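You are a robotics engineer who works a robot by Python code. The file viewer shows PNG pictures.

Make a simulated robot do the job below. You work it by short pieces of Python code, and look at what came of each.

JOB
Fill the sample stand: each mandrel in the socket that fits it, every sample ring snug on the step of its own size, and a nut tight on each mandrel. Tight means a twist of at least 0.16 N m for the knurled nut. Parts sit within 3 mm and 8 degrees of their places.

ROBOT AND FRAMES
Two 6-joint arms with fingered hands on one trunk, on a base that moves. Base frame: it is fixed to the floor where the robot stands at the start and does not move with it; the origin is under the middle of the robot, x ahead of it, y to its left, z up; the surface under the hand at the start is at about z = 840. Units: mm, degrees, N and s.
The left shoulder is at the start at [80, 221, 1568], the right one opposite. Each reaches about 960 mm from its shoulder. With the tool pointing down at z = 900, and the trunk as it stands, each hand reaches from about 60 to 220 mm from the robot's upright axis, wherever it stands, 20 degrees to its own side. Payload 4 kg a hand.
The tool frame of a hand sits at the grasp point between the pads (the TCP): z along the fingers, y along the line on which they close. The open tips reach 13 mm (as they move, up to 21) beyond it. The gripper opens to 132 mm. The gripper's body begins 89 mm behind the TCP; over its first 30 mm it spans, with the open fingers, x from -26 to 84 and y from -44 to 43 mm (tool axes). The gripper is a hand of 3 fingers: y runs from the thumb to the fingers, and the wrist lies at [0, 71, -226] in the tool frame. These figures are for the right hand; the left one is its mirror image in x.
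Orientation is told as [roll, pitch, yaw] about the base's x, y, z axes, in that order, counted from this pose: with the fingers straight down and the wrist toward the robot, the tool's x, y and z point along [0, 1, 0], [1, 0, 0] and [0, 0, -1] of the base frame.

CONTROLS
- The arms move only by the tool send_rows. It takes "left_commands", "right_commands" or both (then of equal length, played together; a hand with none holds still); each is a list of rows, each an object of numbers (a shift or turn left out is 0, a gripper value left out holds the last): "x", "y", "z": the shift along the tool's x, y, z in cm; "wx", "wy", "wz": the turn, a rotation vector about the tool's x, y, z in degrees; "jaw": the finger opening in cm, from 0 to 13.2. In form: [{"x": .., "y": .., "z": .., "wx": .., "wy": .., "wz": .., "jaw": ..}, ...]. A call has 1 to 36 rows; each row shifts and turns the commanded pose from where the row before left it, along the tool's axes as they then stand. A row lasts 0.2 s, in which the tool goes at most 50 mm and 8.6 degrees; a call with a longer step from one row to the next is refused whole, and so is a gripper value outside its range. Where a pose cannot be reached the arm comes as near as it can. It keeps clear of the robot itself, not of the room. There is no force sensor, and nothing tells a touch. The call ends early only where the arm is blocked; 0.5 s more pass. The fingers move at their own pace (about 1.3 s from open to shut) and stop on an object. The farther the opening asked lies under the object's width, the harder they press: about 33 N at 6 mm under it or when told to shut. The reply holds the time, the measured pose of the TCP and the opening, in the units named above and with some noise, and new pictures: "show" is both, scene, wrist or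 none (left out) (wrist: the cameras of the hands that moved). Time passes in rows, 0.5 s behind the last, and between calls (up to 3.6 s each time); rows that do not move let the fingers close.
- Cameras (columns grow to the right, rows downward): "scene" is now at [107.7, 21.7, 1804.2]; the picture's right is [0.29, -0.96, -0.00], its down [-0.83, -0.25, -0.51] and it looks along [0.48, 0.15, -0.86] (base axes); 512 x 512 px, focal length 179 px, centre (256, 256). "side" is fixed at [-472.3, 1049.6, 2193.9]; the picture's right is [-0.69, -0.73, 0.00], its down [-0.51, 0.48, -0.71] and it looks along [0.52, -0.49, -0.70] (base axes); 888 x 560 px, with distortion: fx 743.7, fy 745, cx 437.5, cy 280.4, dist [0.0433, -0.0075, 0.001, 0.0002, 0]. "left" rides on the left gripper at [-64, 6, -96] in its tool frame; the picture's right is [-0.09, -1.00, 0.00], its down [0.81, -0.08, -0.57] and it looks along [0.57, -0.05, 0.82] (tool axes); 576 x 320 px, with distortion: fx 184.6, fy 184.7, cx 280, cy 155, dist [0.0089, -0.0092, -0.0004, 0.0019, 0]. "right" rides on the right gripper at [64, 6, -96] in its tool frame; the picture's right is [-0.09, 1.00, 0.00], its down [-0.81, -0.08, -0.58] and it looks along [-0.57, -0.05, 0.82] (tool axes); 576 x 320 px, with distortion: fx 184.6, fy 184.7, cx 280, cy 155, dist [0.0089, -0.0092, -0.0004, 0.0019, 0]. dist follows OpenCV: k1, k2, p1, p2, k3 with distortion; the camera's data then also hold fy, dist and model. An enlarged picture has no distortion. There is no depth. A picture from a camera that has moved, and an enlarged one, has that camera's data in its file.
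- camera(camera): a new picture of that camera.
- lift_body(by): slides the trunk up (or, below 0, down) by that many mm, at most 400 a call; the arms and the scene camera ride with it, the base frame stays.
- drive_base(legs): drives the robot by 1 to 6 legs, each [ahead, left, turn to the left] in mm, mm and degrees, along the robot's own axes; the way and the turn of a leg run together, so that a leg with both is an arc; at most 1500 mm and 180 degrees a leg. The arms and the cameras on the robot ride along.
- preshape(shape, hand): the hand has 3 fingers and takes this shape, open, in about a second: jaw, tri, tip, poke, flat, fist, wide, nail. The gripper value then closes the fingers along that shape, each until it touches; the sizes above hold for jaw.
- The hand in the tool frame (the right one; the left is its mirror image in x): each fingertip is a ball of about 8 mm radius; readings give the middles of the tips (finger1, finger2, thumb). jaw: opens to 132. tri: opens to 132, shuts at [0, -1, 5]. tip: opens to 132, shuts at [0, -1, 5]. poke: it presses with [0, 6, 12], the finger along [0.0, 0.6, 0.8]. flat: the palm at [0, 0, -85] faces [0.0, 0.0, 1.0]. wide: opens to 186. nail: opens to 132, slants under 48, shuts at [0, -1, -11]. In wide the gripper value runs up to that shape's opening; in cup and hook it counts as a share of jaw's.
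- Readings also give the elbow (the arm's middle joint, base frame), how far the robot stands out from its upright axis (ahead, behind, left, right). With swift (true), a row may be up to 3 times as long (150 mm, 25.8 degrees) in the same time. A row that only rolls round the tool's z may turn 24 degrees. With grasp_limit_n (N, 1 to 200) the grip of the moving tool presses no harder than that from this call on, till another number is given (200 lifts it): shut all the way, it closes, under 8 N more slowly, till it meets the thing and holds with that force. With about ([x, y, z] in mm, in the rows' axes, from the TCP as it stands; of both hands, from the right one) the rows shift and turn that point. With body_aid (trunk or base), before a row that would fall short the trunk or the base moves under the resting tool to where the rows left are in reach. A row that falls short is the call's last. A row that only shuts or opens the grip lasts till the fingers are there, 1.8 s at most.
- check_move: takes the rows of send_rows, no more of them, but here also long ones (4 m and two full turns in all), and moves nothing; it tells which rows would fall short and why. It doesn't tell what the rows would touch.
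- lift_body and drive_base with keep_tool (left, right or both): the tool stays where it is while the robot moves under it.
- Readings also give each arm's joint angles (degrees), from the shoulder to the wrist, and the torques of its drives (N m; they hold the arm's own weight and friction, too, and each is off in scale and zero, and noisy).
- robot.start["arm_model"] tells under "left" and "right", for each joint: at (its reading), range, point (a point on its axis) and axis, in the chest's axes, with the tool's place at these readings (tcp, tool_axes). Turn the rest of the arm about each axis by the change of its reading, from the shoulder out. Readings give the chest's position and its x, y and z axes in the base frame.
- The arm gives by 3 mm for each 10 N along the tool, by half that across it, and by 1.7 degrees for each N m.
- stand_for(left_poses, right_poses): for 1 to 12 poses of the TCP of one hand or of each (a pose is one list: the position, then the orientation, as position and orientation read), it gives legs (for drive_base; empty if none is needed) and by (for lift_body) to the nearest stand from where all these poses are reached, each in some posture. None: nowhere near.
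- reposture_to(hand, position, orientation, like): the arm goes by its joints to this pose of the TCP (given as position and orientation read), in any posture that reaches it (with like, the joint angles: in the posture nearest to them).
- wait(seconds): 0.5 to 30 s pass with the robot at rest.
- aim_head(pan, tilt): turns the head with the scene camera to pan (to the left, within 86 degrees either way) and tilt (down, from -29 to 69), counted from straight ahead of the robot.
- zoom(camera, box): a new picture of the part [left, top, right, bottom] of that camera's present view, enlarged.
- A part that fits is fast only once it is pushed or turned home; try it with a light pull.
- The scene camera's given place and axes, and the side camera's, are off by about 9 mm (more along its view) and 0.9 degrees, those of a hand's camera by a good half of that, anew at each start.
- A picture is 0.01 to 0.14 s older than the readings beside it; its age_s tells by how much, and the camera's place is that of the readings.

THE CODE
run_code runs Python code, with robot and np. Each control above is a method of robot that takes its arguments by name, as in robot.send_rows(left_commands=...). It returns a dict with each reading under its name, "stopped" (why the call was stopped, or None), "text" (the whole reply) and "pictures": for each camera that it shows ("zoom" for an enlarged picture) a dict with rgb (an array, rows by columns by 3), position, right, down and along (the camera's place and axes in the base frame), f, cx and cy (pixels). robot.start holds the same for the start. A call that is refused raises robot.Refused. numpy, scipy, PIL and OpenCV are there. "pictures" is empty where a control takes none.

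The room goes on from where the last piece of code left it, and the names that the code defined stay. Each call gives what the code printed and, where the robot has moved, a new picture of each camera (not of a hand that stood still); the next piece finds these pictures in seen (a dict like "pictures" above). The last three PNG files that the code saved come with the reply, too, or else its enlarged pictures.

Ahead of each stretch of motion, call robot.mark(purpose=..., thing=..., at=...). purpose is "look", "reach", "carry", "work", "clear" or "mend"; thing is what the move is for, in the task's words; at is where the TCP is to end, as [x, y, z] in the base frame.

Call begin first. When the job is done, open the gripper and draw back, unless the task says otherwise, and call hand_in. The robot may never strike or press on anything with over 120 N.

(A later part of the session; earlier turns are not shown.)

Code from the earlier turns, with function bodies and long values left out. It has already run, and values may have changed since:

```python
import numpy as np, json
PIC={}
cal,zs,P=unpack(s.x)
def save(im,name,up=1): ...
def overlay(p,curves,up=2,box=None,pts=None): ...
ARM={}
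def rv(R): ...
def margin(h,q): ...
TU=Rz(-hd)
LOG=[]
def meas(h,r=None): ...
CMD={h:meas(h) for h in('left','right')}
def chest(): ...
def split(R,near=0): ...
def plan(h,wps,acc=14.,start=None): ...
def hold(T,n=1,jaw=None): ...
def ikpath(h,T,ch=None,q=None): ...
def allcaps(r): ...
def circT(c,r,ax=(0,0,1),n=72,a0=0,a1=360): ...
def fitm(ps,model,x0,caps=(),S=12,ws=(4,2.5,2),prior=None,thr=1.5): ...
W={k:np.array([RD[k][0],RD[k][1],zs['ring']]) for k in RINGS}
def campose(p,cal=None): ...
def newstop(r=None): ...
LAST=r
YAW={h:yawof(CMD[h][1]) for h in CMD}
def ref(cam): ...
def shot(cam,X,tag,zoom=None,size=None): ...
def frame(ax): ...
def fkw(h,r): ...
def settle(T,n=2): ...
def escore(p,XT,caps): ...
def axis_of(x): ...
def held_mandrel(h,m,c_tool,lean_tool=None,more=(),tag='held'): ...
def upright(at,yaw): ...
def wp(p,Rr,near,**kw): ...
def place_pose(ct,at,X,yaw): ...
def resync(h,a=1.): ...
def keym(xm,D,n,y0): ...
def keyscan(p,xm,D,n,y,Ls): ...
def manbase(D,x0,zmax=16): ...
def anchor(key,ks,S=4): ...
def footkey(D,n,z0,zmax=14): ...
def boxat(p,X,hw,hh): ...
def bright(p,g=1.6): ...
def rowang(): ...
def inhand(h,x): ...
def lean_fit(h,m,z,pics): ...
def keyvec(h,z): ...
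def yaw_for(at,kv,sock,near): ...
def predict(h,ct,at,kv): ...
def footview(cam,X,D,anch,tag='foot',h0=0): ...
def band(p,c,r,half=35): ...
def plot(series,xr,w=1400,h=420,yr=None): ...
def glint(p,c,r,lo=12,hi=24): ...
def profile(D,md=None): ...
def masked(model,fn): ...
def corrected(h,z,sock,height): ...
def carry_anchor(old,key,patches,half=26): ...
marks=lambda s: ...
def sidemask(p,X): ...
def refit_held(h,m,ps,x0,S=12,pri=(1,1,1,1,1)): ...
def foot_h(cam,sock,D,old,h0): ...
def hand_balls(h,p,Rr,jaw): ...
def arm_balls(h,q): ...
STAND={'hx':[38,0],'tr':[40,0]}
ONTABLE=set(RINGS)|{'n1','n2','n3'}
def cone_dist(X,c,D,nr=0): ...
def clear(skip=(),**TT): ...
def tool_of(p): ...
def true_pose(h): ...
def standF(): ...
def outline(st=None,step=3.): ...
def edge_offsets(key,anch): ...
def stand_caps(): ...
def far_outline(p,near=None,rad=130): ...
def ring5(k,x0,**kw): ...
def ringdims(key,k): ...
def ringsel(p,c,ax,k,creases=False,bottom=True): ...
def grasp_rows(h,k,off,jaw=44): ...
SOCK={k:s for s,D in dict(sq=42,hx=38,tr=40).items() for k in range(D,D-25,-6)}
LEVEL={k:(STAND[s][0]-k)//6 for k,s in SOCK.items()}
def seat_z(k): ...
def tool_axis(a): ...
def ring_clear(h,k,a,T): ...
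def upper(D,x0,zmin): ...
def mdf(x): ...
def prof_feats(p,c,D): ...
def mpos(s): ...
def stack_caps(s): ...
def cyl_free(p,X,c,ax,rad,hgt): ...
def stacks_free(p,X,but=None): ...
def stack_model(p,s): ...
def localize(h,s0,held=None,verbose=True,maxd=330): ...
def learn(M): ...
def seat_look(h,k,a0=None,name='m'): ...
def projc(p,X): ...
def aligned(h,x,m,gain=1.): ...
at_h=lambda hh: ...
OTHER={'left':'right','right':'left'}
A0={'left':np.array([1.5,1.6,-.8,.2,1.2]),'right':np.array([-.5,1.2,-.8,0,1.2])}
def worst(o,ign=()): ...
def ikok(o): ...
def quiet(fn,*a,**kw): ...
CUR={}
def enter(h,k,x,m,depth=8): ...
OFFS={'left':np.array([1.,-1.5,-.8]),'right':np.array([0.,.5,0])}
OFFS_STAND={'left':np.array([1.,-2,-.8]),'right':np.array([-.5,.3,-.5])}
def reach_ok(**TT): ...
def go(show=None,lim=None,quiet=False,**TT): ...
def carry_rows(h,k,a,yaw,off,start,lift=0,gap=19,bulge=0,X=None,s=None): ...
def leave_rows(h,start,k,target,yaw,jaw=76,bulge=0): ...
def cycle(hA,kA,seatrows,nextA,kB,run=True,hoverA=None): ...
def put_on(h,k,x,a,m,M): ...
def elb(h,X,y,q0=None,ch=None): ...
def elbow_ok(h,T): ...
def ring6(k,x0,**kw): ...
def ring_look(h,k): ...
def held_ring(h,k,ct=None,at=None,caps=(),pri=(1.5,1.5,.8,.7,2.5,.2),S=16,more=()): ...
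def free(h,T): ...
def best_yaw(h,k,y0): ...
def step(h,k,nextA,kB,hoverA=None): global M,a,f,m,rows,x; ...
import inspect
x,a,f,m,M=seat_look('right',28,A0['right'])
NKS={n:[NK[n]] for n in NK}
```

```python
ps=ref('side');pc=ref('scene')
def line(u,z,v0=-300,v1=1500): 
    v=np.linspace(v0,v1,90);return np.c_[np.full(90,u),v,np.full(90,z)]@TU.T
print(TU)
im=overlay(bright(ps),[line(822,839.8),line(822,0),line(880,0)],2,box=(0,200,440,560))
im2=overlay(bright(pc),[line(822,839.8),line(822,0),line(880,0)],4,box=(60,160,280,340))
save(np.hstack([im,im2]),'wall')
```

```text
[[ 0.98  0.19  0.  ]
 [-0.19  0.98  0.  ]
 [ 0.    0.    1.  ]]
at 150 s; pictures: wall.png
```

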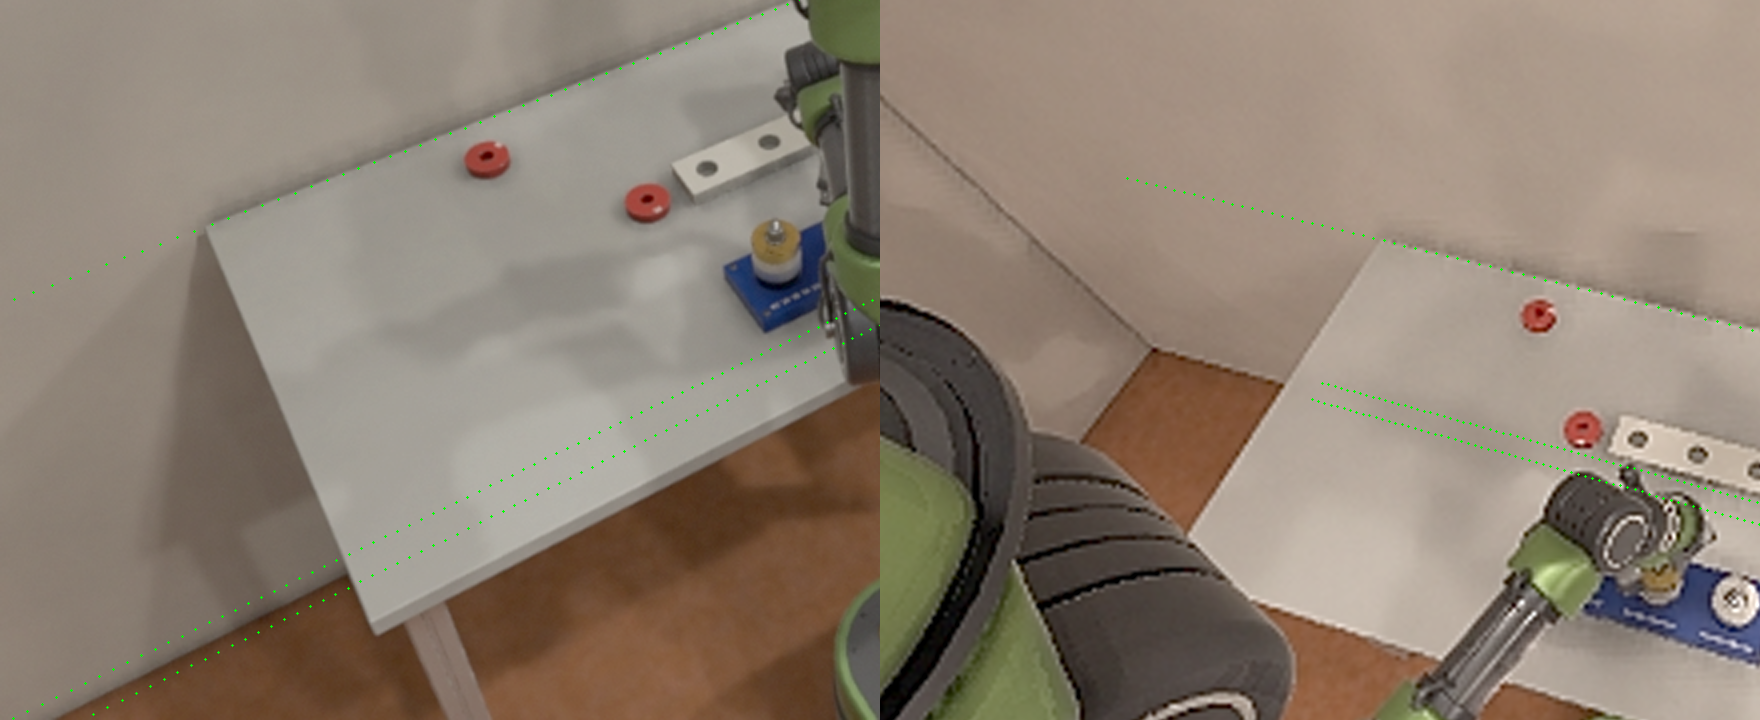

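```python
DZ=130
step('left',20,None,22,hoverA=(W[18]+[0,0,40+DZ]-OFFS['left'],150,76))
```

```text
t 152.3 left [426.4 257.5 934.1] off [ 1.44 -0.26 -1.65] [ 0.37 -0.25  0.3 ] w 48.6
held 20 tool [-0.18  1.23  0.45  0.27  0.8   0.03] inl 0.75 n 130
localize left [ 0.48  0.26  0.06  0.01 -0.06 -0.07] sd [0.15 0.15 0.2 ] {'sq': [0.16, 0.28], 'hx': [0.25, -0.47], 'tr': [0.48, -0.09]} [('sq', 65, 0.1), ('hx', 103, 0.12), ('tr', 71, 0.07), ('E', 20, 0.05), ('E', 17, 0.01)]
ring underside from mandrel [ 0.51 -0.02 55.06] lean [-0.01 -0.21]
ring 20 above its seat 6.96
ring 22 seen at [-0.51  0.31 -0.73] bevel -0.11 inl 0.95 dz 1.49 0.73
wait 3 yaw -115.0 bulge 0 0 ring clearance 20.3 grasp [523.52 -25.13 854.65]
23 rows {'left ik': (np.float64(0.0), np.float64(26.1)), 'right ik': (np.float64(0.0), np.float64(31.2)), 'wall': (13.9, 22), 'l-tr': (37.3, 5), 'l-sq': (25.6, 6), 'l-stand': (47.7, 3), 'r-hx': (43.8, 20), 'r-parts': (27.9, 6)}
t 157.9 left [ 851.9  499.7 1026.3] off [-0.11  1.82  0.07] [-0.1  -0.17  0.2 ] w 75.4
t 157.9 right [407.5 163.4 960.8] off [-1.48  1.76 -1.3 ] [ 0.07 -0.33  0.  ] w 48.5
[[12.2, 32.6, 5.3], [-12.4, 32.3, 4.8], [-0.5, -32.4, 3.1]]
held 22 tool [ 0.25  1.69 -0.98 -0.04  1.77  0.02] inl 0.87 n 134
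localize right [-0.74 -0.4  -1.28 -0.05 -0.02 -0.24] sd [0.17 0.15 0.19] {'sq': [-0.19, 0.26], 'hx': [-0.13, -0.27], 'tr': [1.38, -0.15]} [('sq', 148, 0.16), ('hx', 93, 0.1), ('tr', 19, 0.34), ('E', 23, 0.11)]
ring underside from mandrel [-1.38  1.93 82.64] lean [-0.25 -0.38]
at 158 s; pictures: scene, right, left, side, in.png, m.png
```

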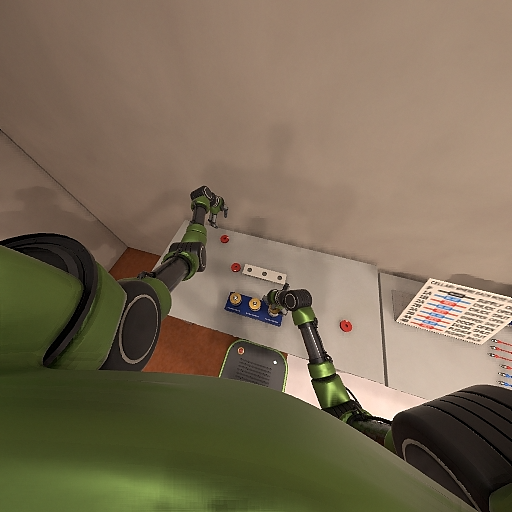

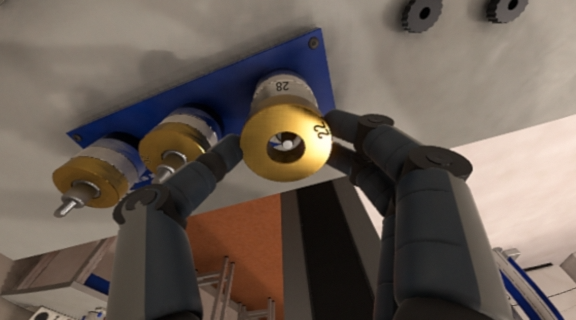

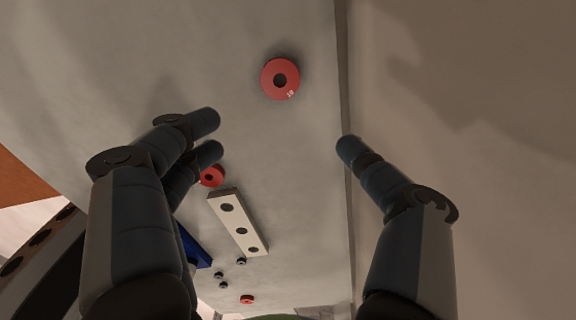

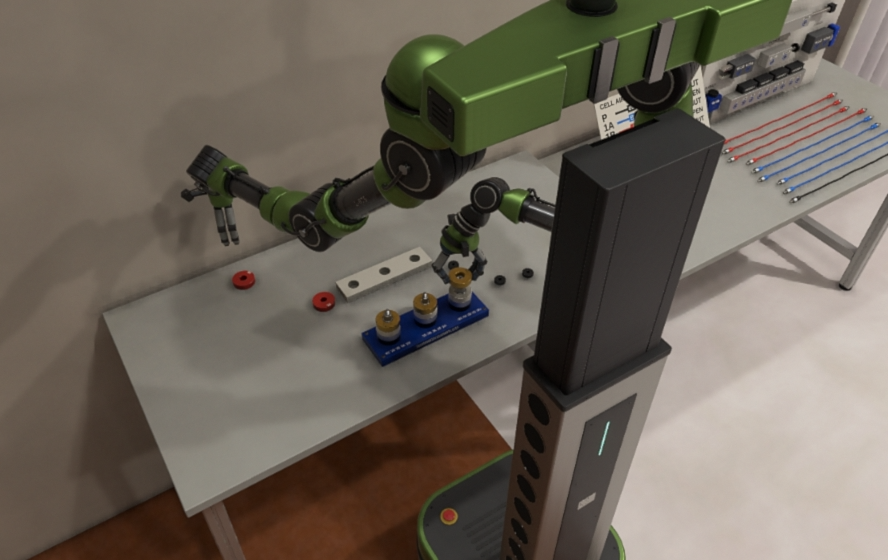

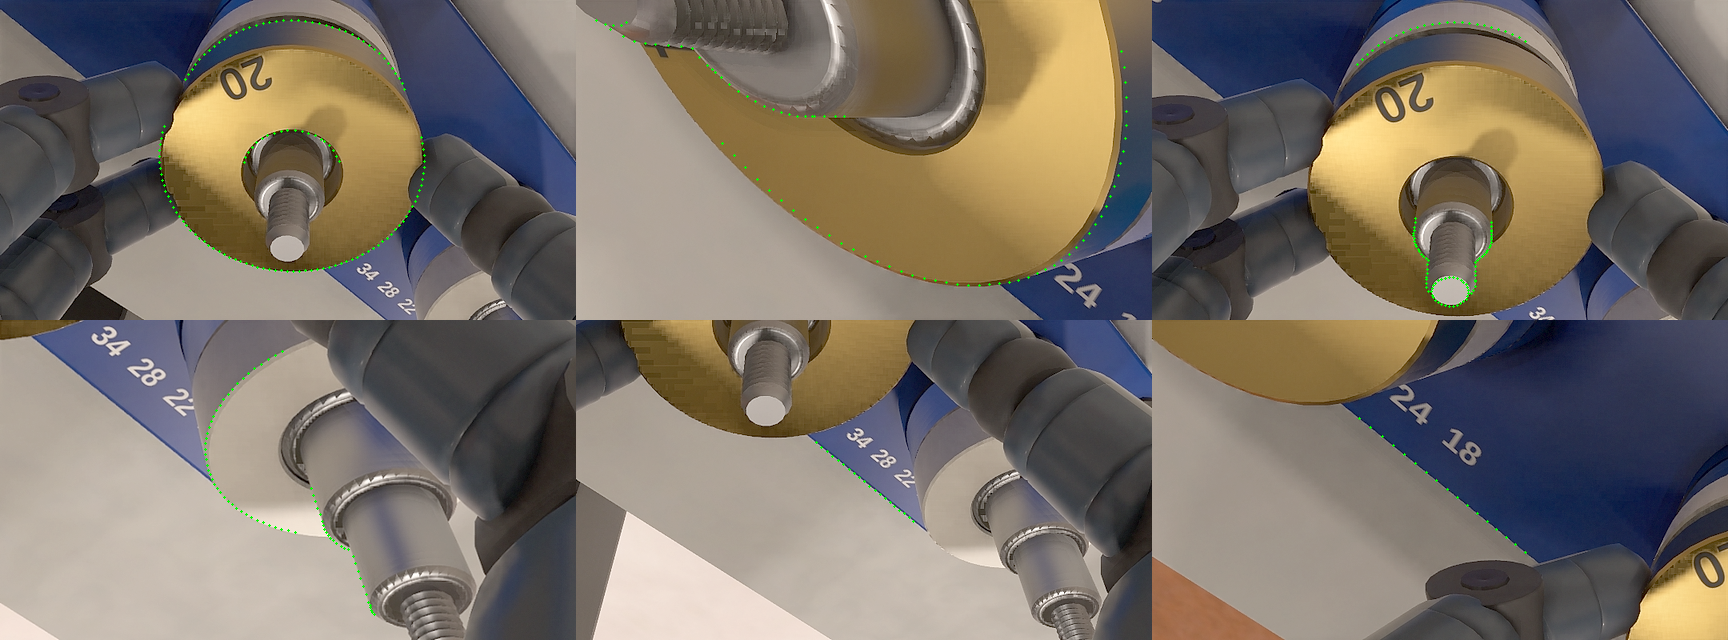

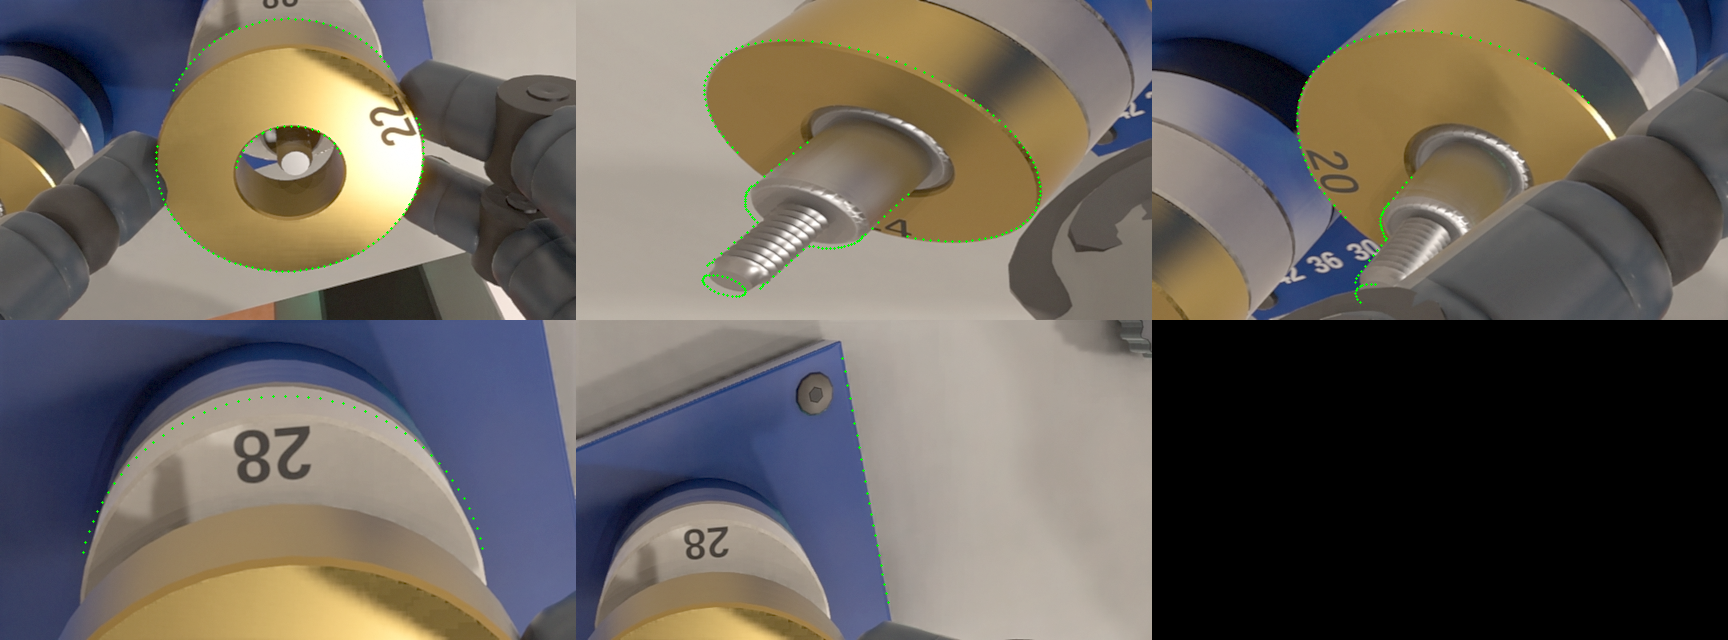

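```python
print(profile(40))
_stack_model=stack_model;SKIPST=set()
def stack_model(p,s):
    X,T=_stack_model(p,s)
    return (X[:0],T[:0]) if s in SKIPST else (X,T)
ZST=94.3
def bore_free(p,X,c,ax,rb,hgt):
    o=campose(p)[0];F=frame(ax);A=(X-c)@F;b=F.T@(o-c);ok=np.ones(len(X),bool)
    for z_ in (0,-hgt):
        t=(z_-b[2])/(A[:,2]-b[2]);q=b[:2]+t[:,None]*(A[:,:2]-b[:2]);ok&=(t>=1)|(np.hypot(q[:,0],q[:,1])<rb)
    return ok
def stud_look(h,s,held=None,x0=None,r0=3.05,S=22):
    c=(mpos(s) if x0 is None else np.r_[x0[:2],W[s][2]])+[0,0,ZST];key=shot(h,c,'stud'+s,zoom=6);p=PIC[key]
    X,T=circT(c,r0,n=48);ok=np.ones(48,bool) if held is None else bore_free(p,X,held[0],held[1],held[2]-.5,held[3])
    if ok.sum()<14: print('stud hidden');return None,key
    md=lambda x,p:tuple(q[ok] for q in circT(np.r_[x[:2],c[2]],x[2],n=48))
    g=fitm(p,md,np.r_[c[:2],r0],allcaps(LAST),S=S,prior=np.array([3,3,.03 if ok.mean()<.8 else .3]))
    x=g['x'];print('stud',s,'at',x[:2]-W[s][:2],'r',x[2].round(2),'inl',g['inl'].round(2),'n',g['n'])
    return np.r_[x[:2],W[s][2]],overlay(bright(p),[md(x,p)[0]],1)
SKIPST={'tr'}
x,a,f,m,M=seat_look('right',22,a,name=None)
m2,im=stud_look('right','tr',(x[:3],axis_of(x),11,15));print(x,m,m2);save(im,'stud')
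```

```text
[[19.88  0.9 ]
 [19.88 15.12]
 [19.28 16.02]
 [16.88 16.02]
 [16.88 31.14]
 [16.28 32.04]
 [13.88 32.04]
 [13.88 47.16]
 [13.28 48.06]
 [10.88 48.06]
 [10.88 63.18]
 [10.28 64.08]
 [ 7.88 64.08]
 [ 7.88 79.2 ]
 [ 7.28 80.1 ]
 [ 3.9  80.1 ]
 [ 3.9  92.35]
 [ 2.9  94.35]]
held 22 tool [ 0.32  1.7  -1.05  0.03  1.83  0.01] inl 0.89 n 131
localize right [ 0.16 -0.59 -1.35 -0.04 -0.06 -0.08] sd [0.22 0.18 0.19] {'sq': [0.06, 0.25], 'hx': [0.35, -0.33]} [('sq', 148, 0.12), ('hx', 95, 0.09), ('E', 23, 0.06)]
ring underside from mandrel [ 0.46  1.7  82.64] lean [-0.26 -0.48]
stud tr at [0.82 0.09] r 2.96 inl 1.0 n 48
[408.15 162.01 960.85  -0.26  -0.48] [407.75 160.44 863.22] [408.07 160.63 863.22]
at 158 s; pictures: stud.png
```

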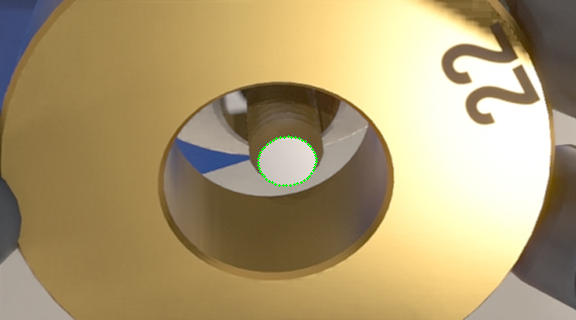

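```python
SKIPST=set();m=.4*m+.6*m2
step('right',22,None,None,hoverA=(W[14]+[0,0,40+DZ]-OFFS['right'],-140,76))
```

```text
t 160.1 right [406.8 162.6 933.8] off [-1.98  2.43 -1.75] [ 0.19 -0.42  0.01] w 48.7
held 22 tool [ 0.39  1.62 -1.14  0.09  1.7   0.02] inl 0.8 n 136
localize right [ 1.14 -0.62 -1.1  -0.03  0.06 -0.08] sd [0.16 0.14 0.16] {'sq': [-0.03, 0.29], 'hx': [0.26, -0.35], 'tr': [0.47, -0.03]} [('sq', 151, 0.16), ('hx', 62, 0.04), ('tr', 115, 0.13), ('E', 19, 0.05), ('E', 6, 0.08)]
ring underside from mandrel [-0.08  0.17 56.1 ] lean [-0.08  0.06]
ring 22 above its seat 8.0
20 rows {'right ik': (np.float64(0.0), np.float64(12.5)), 'r-hx': (18.0, 6), 'r-stand': (45.8, 3)}
t 165.5 right [ 376.6 -211.9 1024. ] off [-2.86  0.59 -0.85] [ 0.02 -0.64  0.2 ] w 75.6
at 165 s; pictures: scene, right, side, in.png
```

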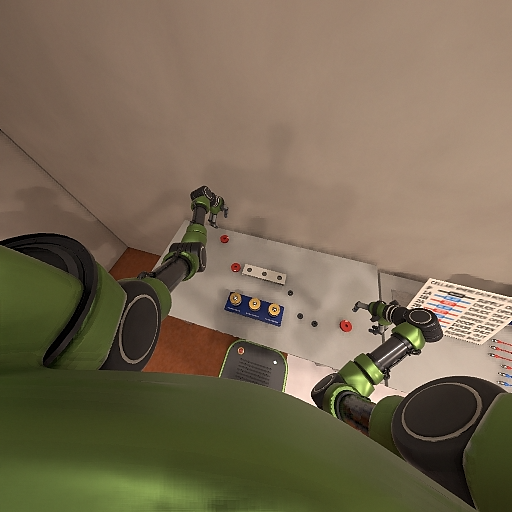

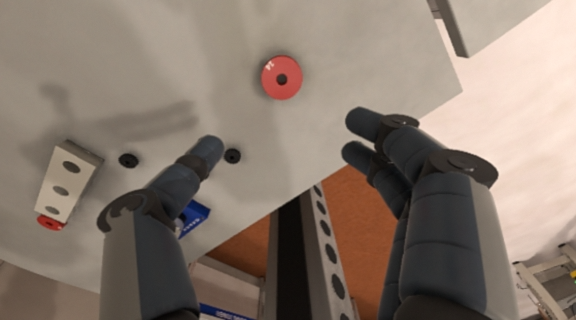

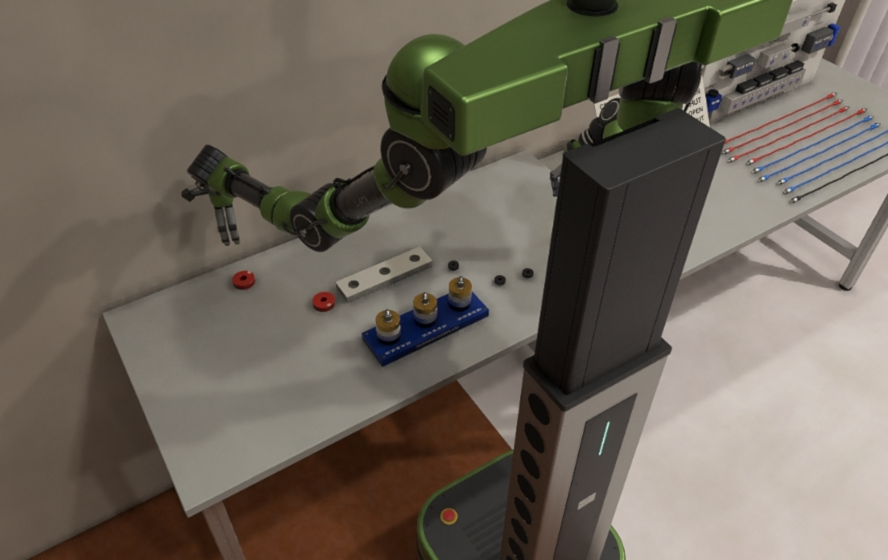

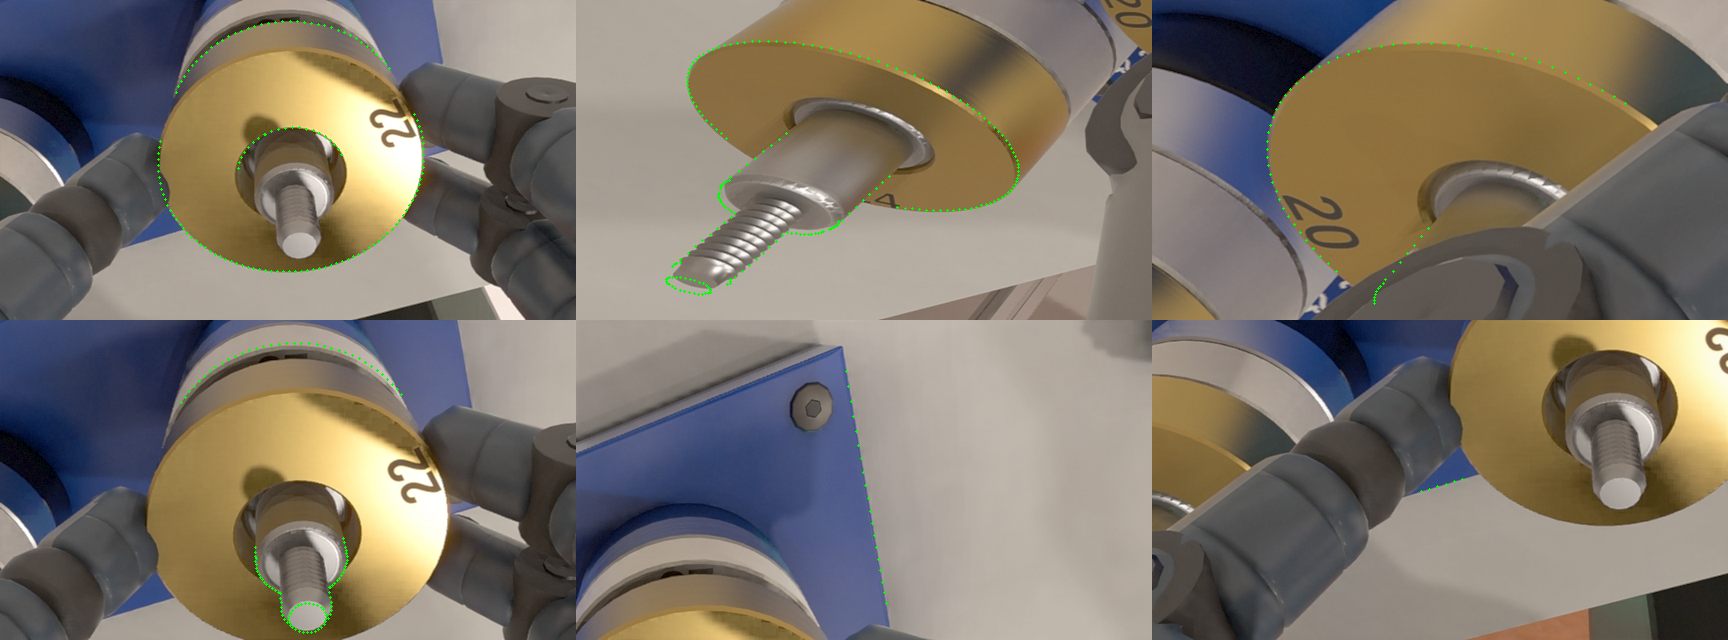

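```python
def trunk(by,**kw):
    global LAST
    z0=LAST['chest position'][2];r=robot.lift_body(by=by,**kw);LAST=r;LOG.append(r);newstop()
    for h in('left','right'):
        if kw.get('keep_tool') not in(h,'both'): CMD[h]=(CMD[h][0]+[0,0,by],CMD[h][1])
        p,Rr=meas(h);print(h,p,'off',p-CMD[h][0],np.degrees(rv(Rr@CMD[h][1].T)))
    print(r['stopped'],r['chest position'],z0,r['t']);return r
robot.mark(purpose='reach',thing='rings 18 and 14',at=(W[18]+[0,0,40]).tolist())
r=trunk(-DZ)
oL,kL=ring_look('left',18);oR,kR=ring_look('right',14);print(oL,oR)
save(np.hstack([PIC[kL]['rgb'],PIC[kR]['rgb']]),'r')
```

```text
left [849.1 498.3 897.7] off [-2.91  0.42  1.47] [-0.1  -0.17  0.2 ]
right [ 377.2 -210.4  892.6] off [-2.26  2.09 -2.25] [-0.13 -0.63  0.1 ]
None [70.7, 240.1, 1437.9] 1568.0 167.8
ring 18 seen at [ 0.33  0.07 -0.02] bevel 0.36 inl 0.87 dz 0.18 0.02
ring 14 seen at [-0.19  0.27  0.64] bevel 0.19 inl 0.88 dz -0.53 -0.64
[-2.57 -0.49  1.22] [-2.07  2.74 -1.76]
at 168 s; pictures: scene, right, left, side, r.png
```

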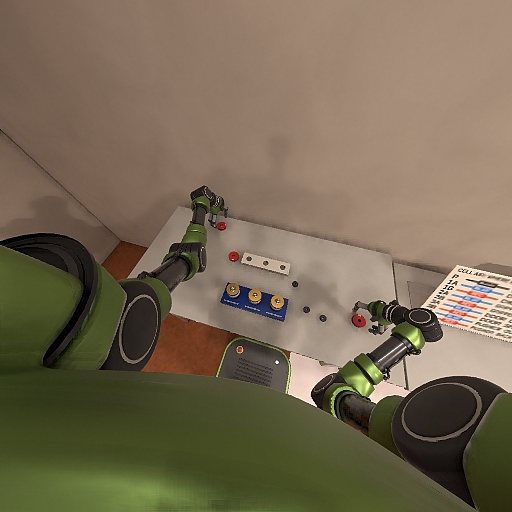

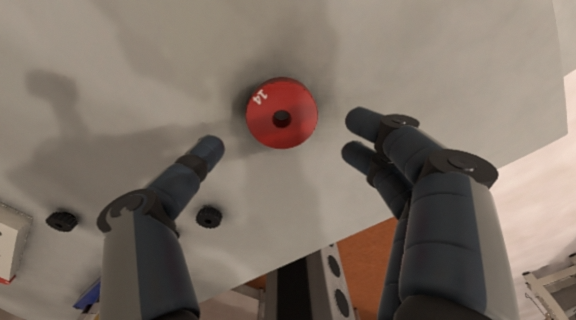

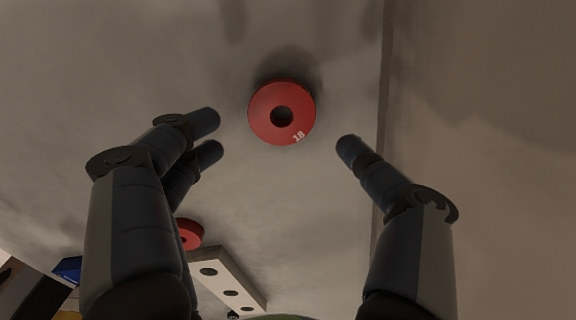

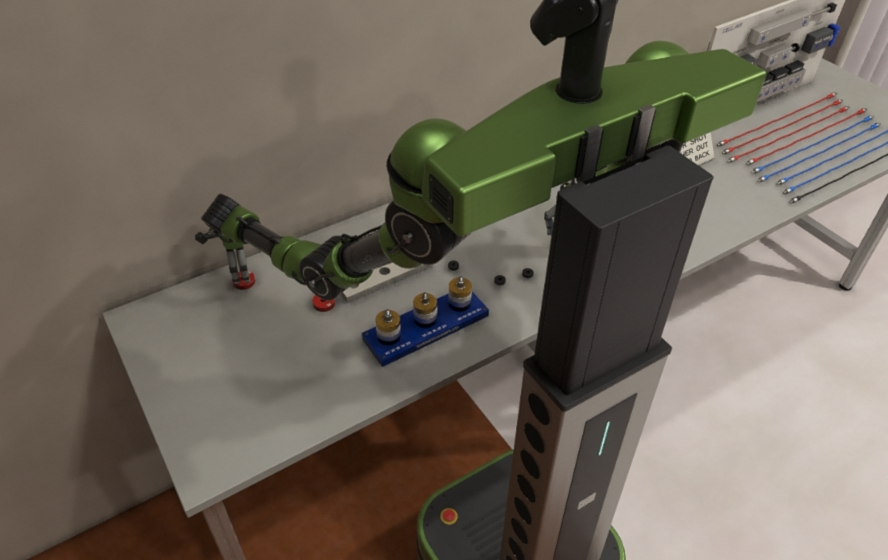

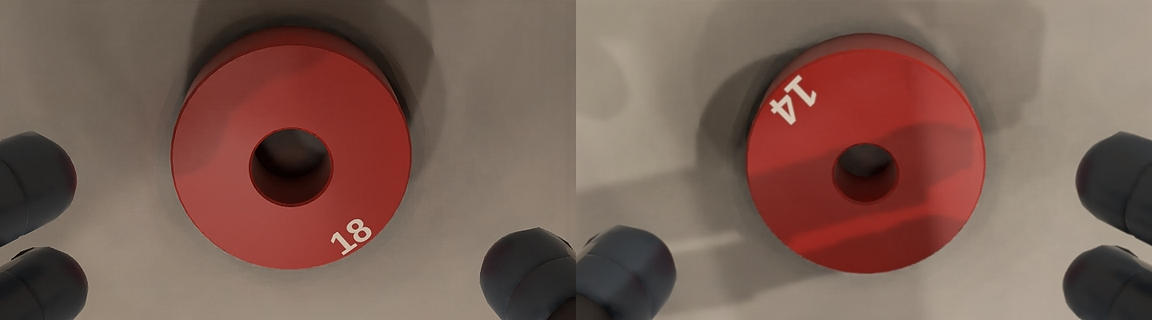

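```python
r=robot.camera(camera='left');print([k for k in r.keys()][:12])
def refresh():
    global LAST
    r=robot.camera(camera='left')
    if 'left_position' in r: LAST=r
    else: LAST=dict(LAST,pictures={})
    newstop();return r
refresh()
oL,kL=ring_look('left',18);oR,kR=ring_look('right',14);print(oL,oR,LAST['t'])
```

```text
['stopped', 'text', 'taken', 'pictures']
ring 18 seen at [ 0.32  0.08 -0.01] bevel 0.36 inl 0.86 dz 0.18 0.01
ring 14 seen at [-0.19  0.27  0.62] bevel 0.18 inl 0.87 dz -0.53 -0.62
[-2.57 -0.5   1.21] [-2.07  2.74 -1.76] 167.8
at 168 s; pictures: 678_zoom.png, 680_zoom.png
```

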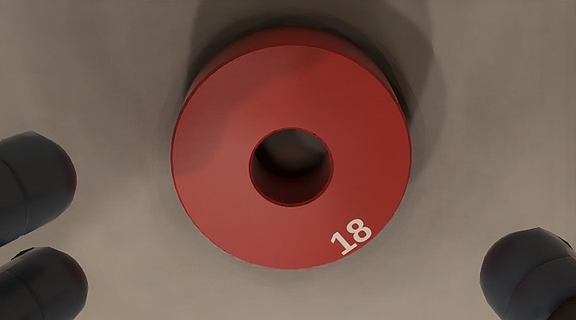

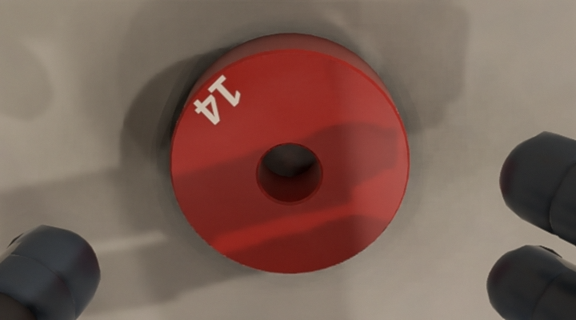

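```python
TL,gL=grasp_rows('left',18,oL);TR,gR=grasp_rows('right',14,oR)
o=clear([('left',18),('right',14)],left=TL,right=TR);assert ikok(o)
robot.mark(purpose='reach',thing='rings 18 and 14',at=gL.tolist())
r=go(left=TL,right=TR);newstop();print(r['left_fingertips'],r['right_fingertips'])
assert 44.5<r['left_gripper_width']<54 and 44.5<r['right_gripper_width']<54
ONTABLE.discard(18);ONTABLE.discard(14)
print(r['trunk travel left (down, up)'])
robot.mark(purpose='carry',thing='rings 18 and 14',at=(W['sq']+[0,0,115]).tolist())
r=trunk(147)
xl,aL,kl,fl=held_ring('left',18,A0['left'][:3],A0['left'][3:]);xr,aR,kr,fr=held_ring('right',14,A0['right'][:3],A0['right'][3:])
save(np.hstack([overlay(bright(PIC[kl]),[ring5(18,xl)(xl,PIC[kl])[0]],1),overlay(bright(PIC[kr]),[ring5(14,xr)(xr,PIC[kr])[0]],1)]),'r')
```

```text
8 rows {'left ik': (np.float64(0.0), np.float64(28.3)), 'right ik': (np.float64(0.0), np.float64(13.4)), 'wall': (11.6, 2)}
t 171.1 left [854.3 498.6 854.7] off [-0.18 -0.18  1.31] [ 0.09 -0.05  0.2 ] w 49.6
t 171.1 right [ 379.5 -211.2  855.4] off [-2.05  2.27 -0.97] [ 0.1  -0.43  0.2 ] w 48.2
[[-12.1, 33.8, 5.6], [12.5, 35.1, 5.3], [-0.6, -29.3, 3.2]] [[12.0, 31.5, 5.3], [-11.5, 32.8, 4.9], [-0.4, -31.4, 3.4]]
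[-691.0, 149.0]
left [853.4 498.1 999.7] off [-1.08 -0.68 -0.69] [-0.06 -0.31  0.2 ]
right [ 380.2 -213.5 1001.8] off [-1.35 -0.03 -1.57] [ 0.1  -0.43  0.2 ]
None [71.3, 239.3, 1585.0] 1437.9 173.3
held 18 tool [ 1.35  2.99 -1.25  0.01  1.26 -0.  ] inl 0.89 n 131
held 14 tool [-0.34  1.45 -0.91 -0.02  0.9   0.  ] inl 0.96 n 126
at 173 s; pictures: scene, right, left, side, r.png
```

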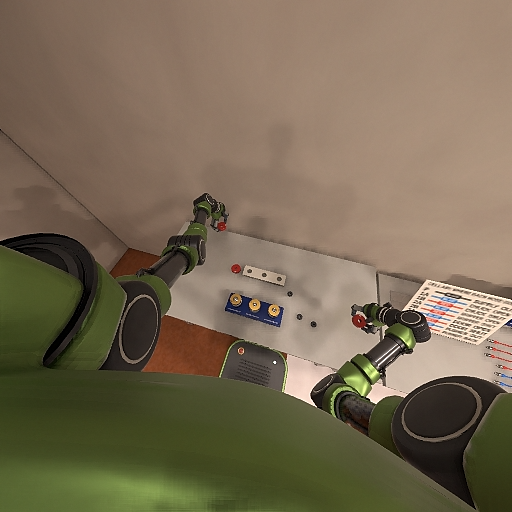

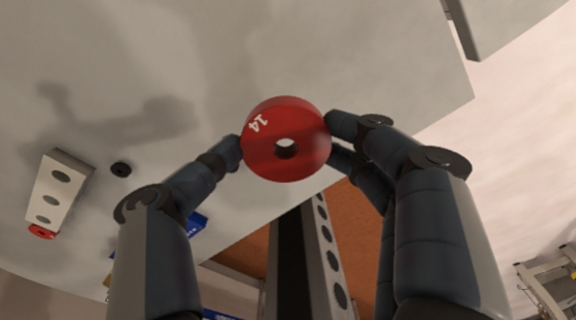

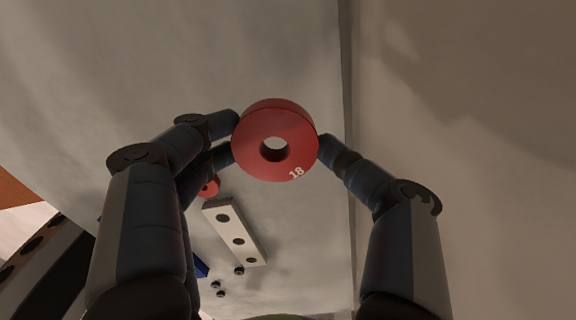

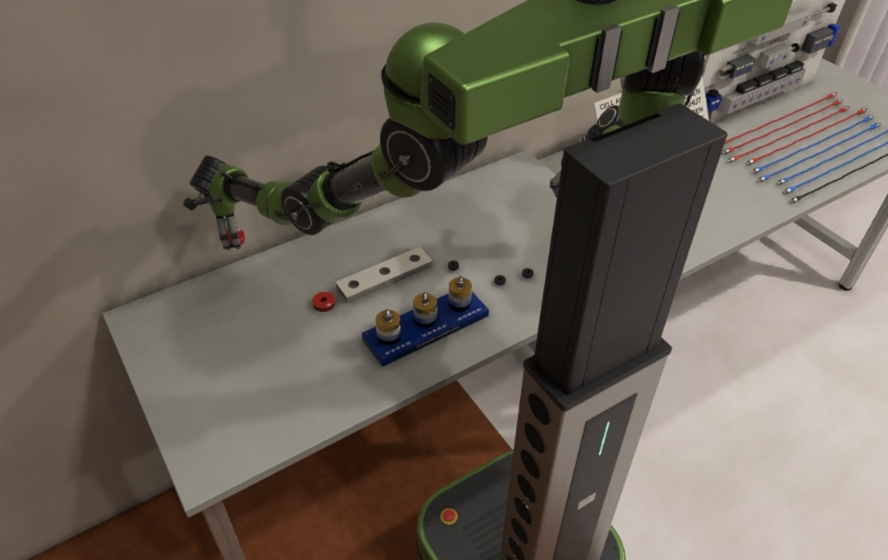

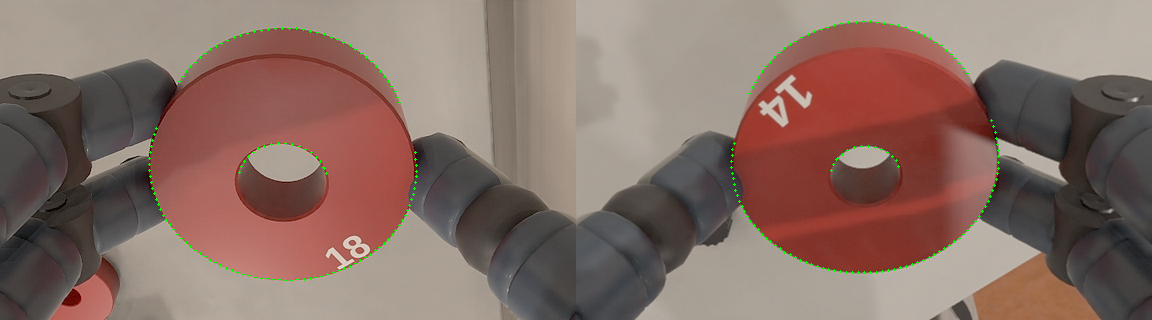

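```python
A18=aL.copy();A14=aR.copy()
yB=best_yaw('left',18,150)
Tc,p=carry_rows('left',18,A18,yB,OFFS_STAND['left'],CMD['left'],gap=6.5)
print(yB,free('left',Tc),ring_clear('left',18,A18,Tc),len(Tc))
for q in Tc[-8:]: print(q[0]-p)
o=clear([('left','sq')],left=settle(Tc))
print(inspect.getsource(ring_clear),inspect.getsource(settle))
```

```text
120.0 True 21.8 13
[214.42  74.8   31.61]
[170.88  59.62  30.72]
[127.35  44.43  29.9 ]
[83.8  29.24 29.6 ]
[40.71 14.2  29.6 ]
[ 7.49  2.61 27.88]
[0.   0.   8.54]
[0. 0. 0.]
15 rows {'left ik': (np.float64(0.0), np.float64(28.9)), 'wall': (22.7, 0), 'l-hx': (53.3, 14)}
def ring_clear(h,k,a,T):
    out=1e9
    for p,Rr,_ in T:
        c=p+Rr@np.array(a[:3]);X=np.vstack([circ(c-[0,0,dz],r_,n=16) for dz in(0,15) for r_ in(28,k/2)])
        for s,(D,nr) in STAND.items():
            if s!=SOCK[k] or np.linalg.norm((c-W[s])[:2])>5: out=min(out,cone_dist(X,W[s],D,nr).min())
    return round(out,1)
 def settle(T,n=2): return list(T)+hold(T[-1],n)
at 173 s; pictures: none, as the robot has not moved
```

```python
_carry_rows=carry_rows
def carry_rows(h,k,a,yaw,off,start,lift=0,gap=None,bulge=0,X=None,s=None):
    if LEVEL[k]<4: return _carry_rows(h,k,a,yaw,off,start,lift,gap or 19,bulge,X,s)
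    T,p=_carry_rows(h,k,a,yaw,off,start,lift,6.5+21,bulge,X,s);Rr=T[-1][1]
    return T+[(p-[0,0,d],Rr,None) for d in(5,11.5,17.5,21)],p-[0,0,21]
Tc,p=carry_rows('left',18,A18,yB,OFFS_STAND['left'],CMD['left'])
for q in Tc[-9:]: print(q[0]-p)
o=clear([('left','sq')],left=settle(Tc));assert ikok(o) and free('left',Tc) and ring_clear('left',18,A18,Tc)>8
robot.mark(purpose='carry',thing='ring 18',at=p.tolist())
r=go(left=settle(Tc));newstop()
def top_look(h,k,a0):
    global SKIPST
    SKIPST={SOCK[k]};x,a,f,m,M=seat_look(h,k,a0);SKIPST=set()
    m2,im=stud_look(h,SOCK[k],(x[:3],axis_of(x),k/2,15))
    if m2 is not None: save(im,'stud');print('underside from stud',(x[:3]-15*axis_of(x)-m2))
    return x,a,f,m,M,m2
x,a,f,m,M,m2=top_look('left',18,A18)
```

```text
[96.52 33.67 29.63]
[54.87 19.14 29.6 ]
[22.41  7.82 29.6 ]
[ 2.62  0.92 28.16]
[ 0.  0. 21.]
[ 0.  0. 16.]
[0.  0.  9.5]
[0.  0.  3.5]
[0. 0. 0.]
19 rows {'left ik': (np.float64(0.0), np.float64(28.4)), 'wall': (22.2, 0), 'l-hx': (53.3, 18)}
t 177.9 left [446.  354.7 961.9] off [ 0.38 -1.44 -2.89] [ 0.25 -0.55  0.39] w 48.5
held 18 tool [ 1.23  1.81 -1.09  0.1   1.36  0.01] inl 0.84 n 130
localize left [ 0.27 -0.38  0.54  0.03 -0.1   0.05] sd [0.29 0.35 0.37] {'hx': [0.23, -0.37]} [('hx', 87, 0.12), ('E', 11, 0.01)]
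ring underside from mandrel [-0.42 -1.4  84.91] lean [-0.58 -0.18]
stud sq at [0.02 0.16] r 2.96 inl 1.0 n 48
underside from stud [-0.34 -1.28 84.91]
at 178 s; pictures: scene, left, side, m.png, stud.png
```

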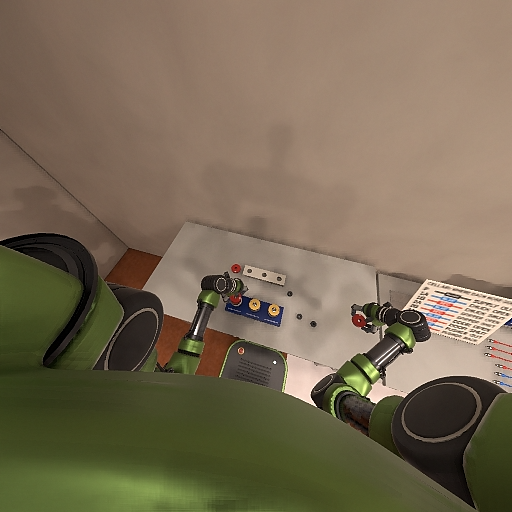

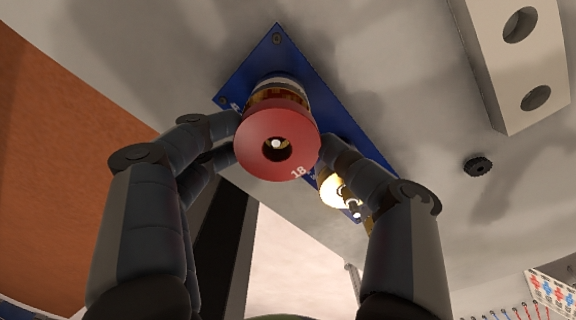

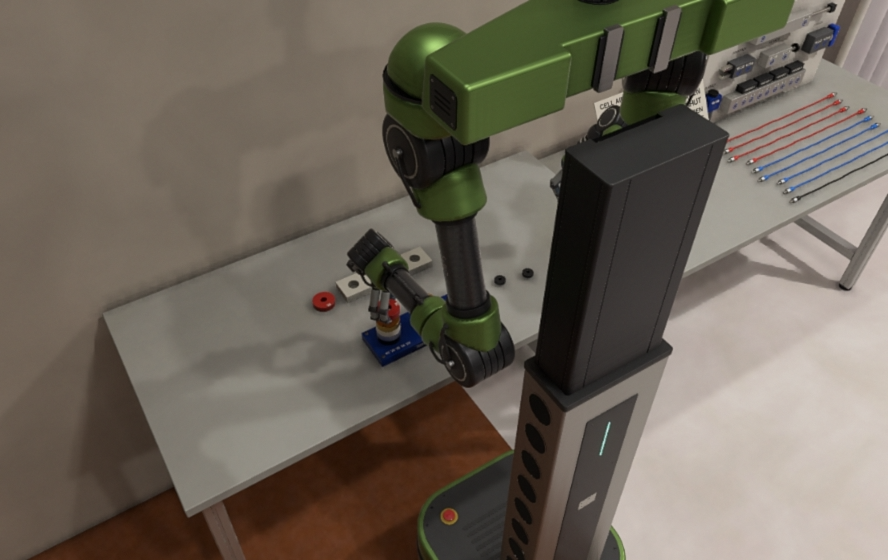

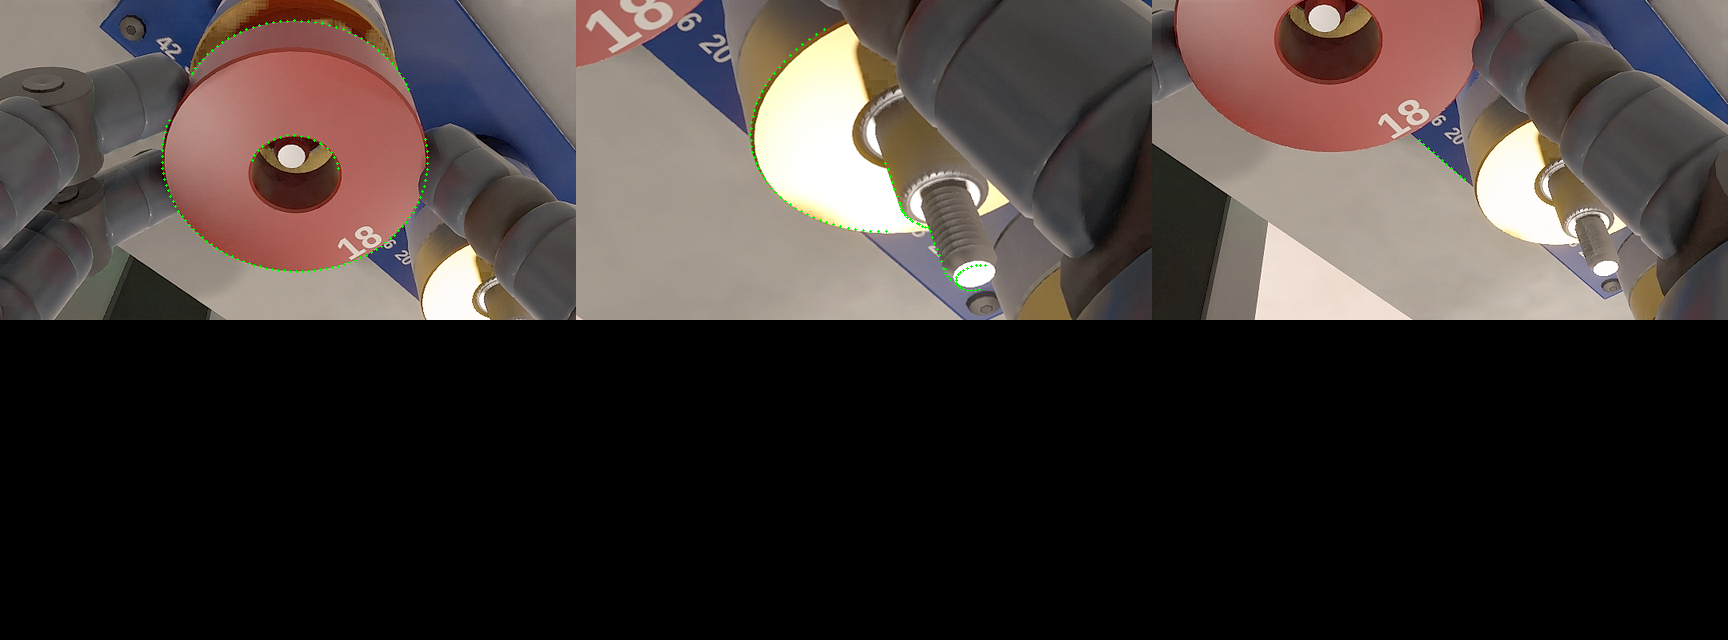

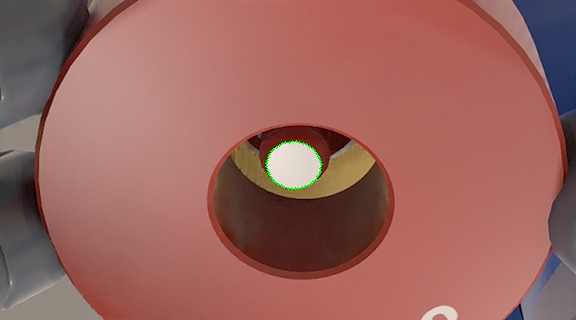

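```python
def enter(h,k,x,m,depth=8):
    p1,R1,zb=aligned(h,x,m);z0=seat_z(k);H=lambda hh:(p1+[0,0,z0+hh-zb],R1,None);h0=zb-z0
    hs=[hh for hh in(h0-3,26,21) if hh<=h0-3];hs=[hh for i,hh in enumerate(hs) if i==0 or hh<hs[0]-2]+[18.5,16.5,14.5,11.5,depth]
    if h0<23: hs=[h0-.7,(h0-.7+16.7)/2+.3,16.7,14.7,11.5,depth]
    robot.mark(purpose='carry',thing='ring %d'%k,at=H(0)[0].tolist())
    r=go(**{h:[H(hh) for hh in hs]});newstop();CUR.update(H=H,h=h,k=k);return H
def cycle2(hA,kA,seatrows,hover,kB,aB,run=True):
    """as cycle, the other hand holding its ring already"""
    hB=OTHER[hA];T0=list(seatrows);T0+=hold(T0[-1],2,70);tgt,yw,jw=hover
    for bl in(0,20,40,60,80,100):
        TA=T0+leave_rows(hA,T0[-1][:2],kA,tgt,yw,jw,bl)
        if free(hA,TA):break
    else: raise RuntimeError('no route A')
    STAND[SOCK[kA]][1]=LEVEL[kA]+1;skip=[(hA,SOCK[kA]),(hB,SOCK[kB])];TT={hA:TA};yB=best_yaw(hB,kB,split(CMD[hB][1],YAW[hB])[0])
    for bl2 in(0,20,40,60,80,100):
        Tc,p=carry_rows(hB,kB,aB,yB,OFFS_STAND[hB],CMD[hB],bulge=bl2)
        if free(hB,Tc):break
    else: raise RuntimeError('no route B')
    for wait in range(len(seatrows),20):
        TT[hB]=hold(CMD[hB],wait)+settle(Tc);o=quiet(clear,skip,**TT)
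        if o['arms'][0]>45: break
    rc=ring_clear(hB,kB,aB,Tc);print('wait',wait,'yaw',yB,'bulge',bl,bl2,'ring clearance',rc);assert rc>8
    o=clear(skip,**TT);assert worst(o,[hA[0]+'-stand'])>7 and ikok(o)
    if not run: return TT
    robot.mark(purpose='carry',thing='ring %d (the other hand sets ring %d home and clears)'%(kB,kA),at=p.tolist())
    r=go(**TT);newstop()
m=.3*m+.7*m2;M.pop('sq',None)
rows=put_on('left',18,x,a,m,M)
hov16=(W[16]+[0,0,40]-OFFS_STAND['left'],115,76)
TT=cycle2('left',18,rows,hov16,14,A14,run=False);print(OFFS_STAND)
```

```text
t 179.5 left [446.2 357.6 950.1] off [ 0.08  0.1  -1.87] [ 0.25 -0.43  0.3 ] w 48.5
held 18 tool [ 1.32  1.61 -1.18  0.12  1.03 -0.01] inl 0.91 n 129
localize left [ 0.58 -0.21 -0.63  0.04 -0.01 -0.  ] sd [0.21 0.22 0.28] {'sq': [0.08, 0.57], 'hx': [0.23, -0.61]} [('sq', 71, 0.14), ('hx', 65, 0.15), ('E', 13, 0.02)]
ring underside from mandrel [ 0.16  0.54 73.15] lean [ 0.14 -0.38]
ring 18 above its seat 9.05
wait 5 yaw -120.0 bulge 0 0 ring clearance 22.8
25 rows {'left ik': (np.float64(0.0), np.float64(31.8)), 'right ik': (np.float64(0.0), np.float64(17.7)), 'l-hx': (39.5, 6), 'l-parts': (32.8, 24), 'r-tr': (26.0, 15), 'r-sq': (40.5, 22)}
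{'left': array([ 0.22, -1.47, -2.79]), 'right': array([-0.41,  2.02, -2.34])}
at 180 s; pictures: scene, left, side, in.png
```

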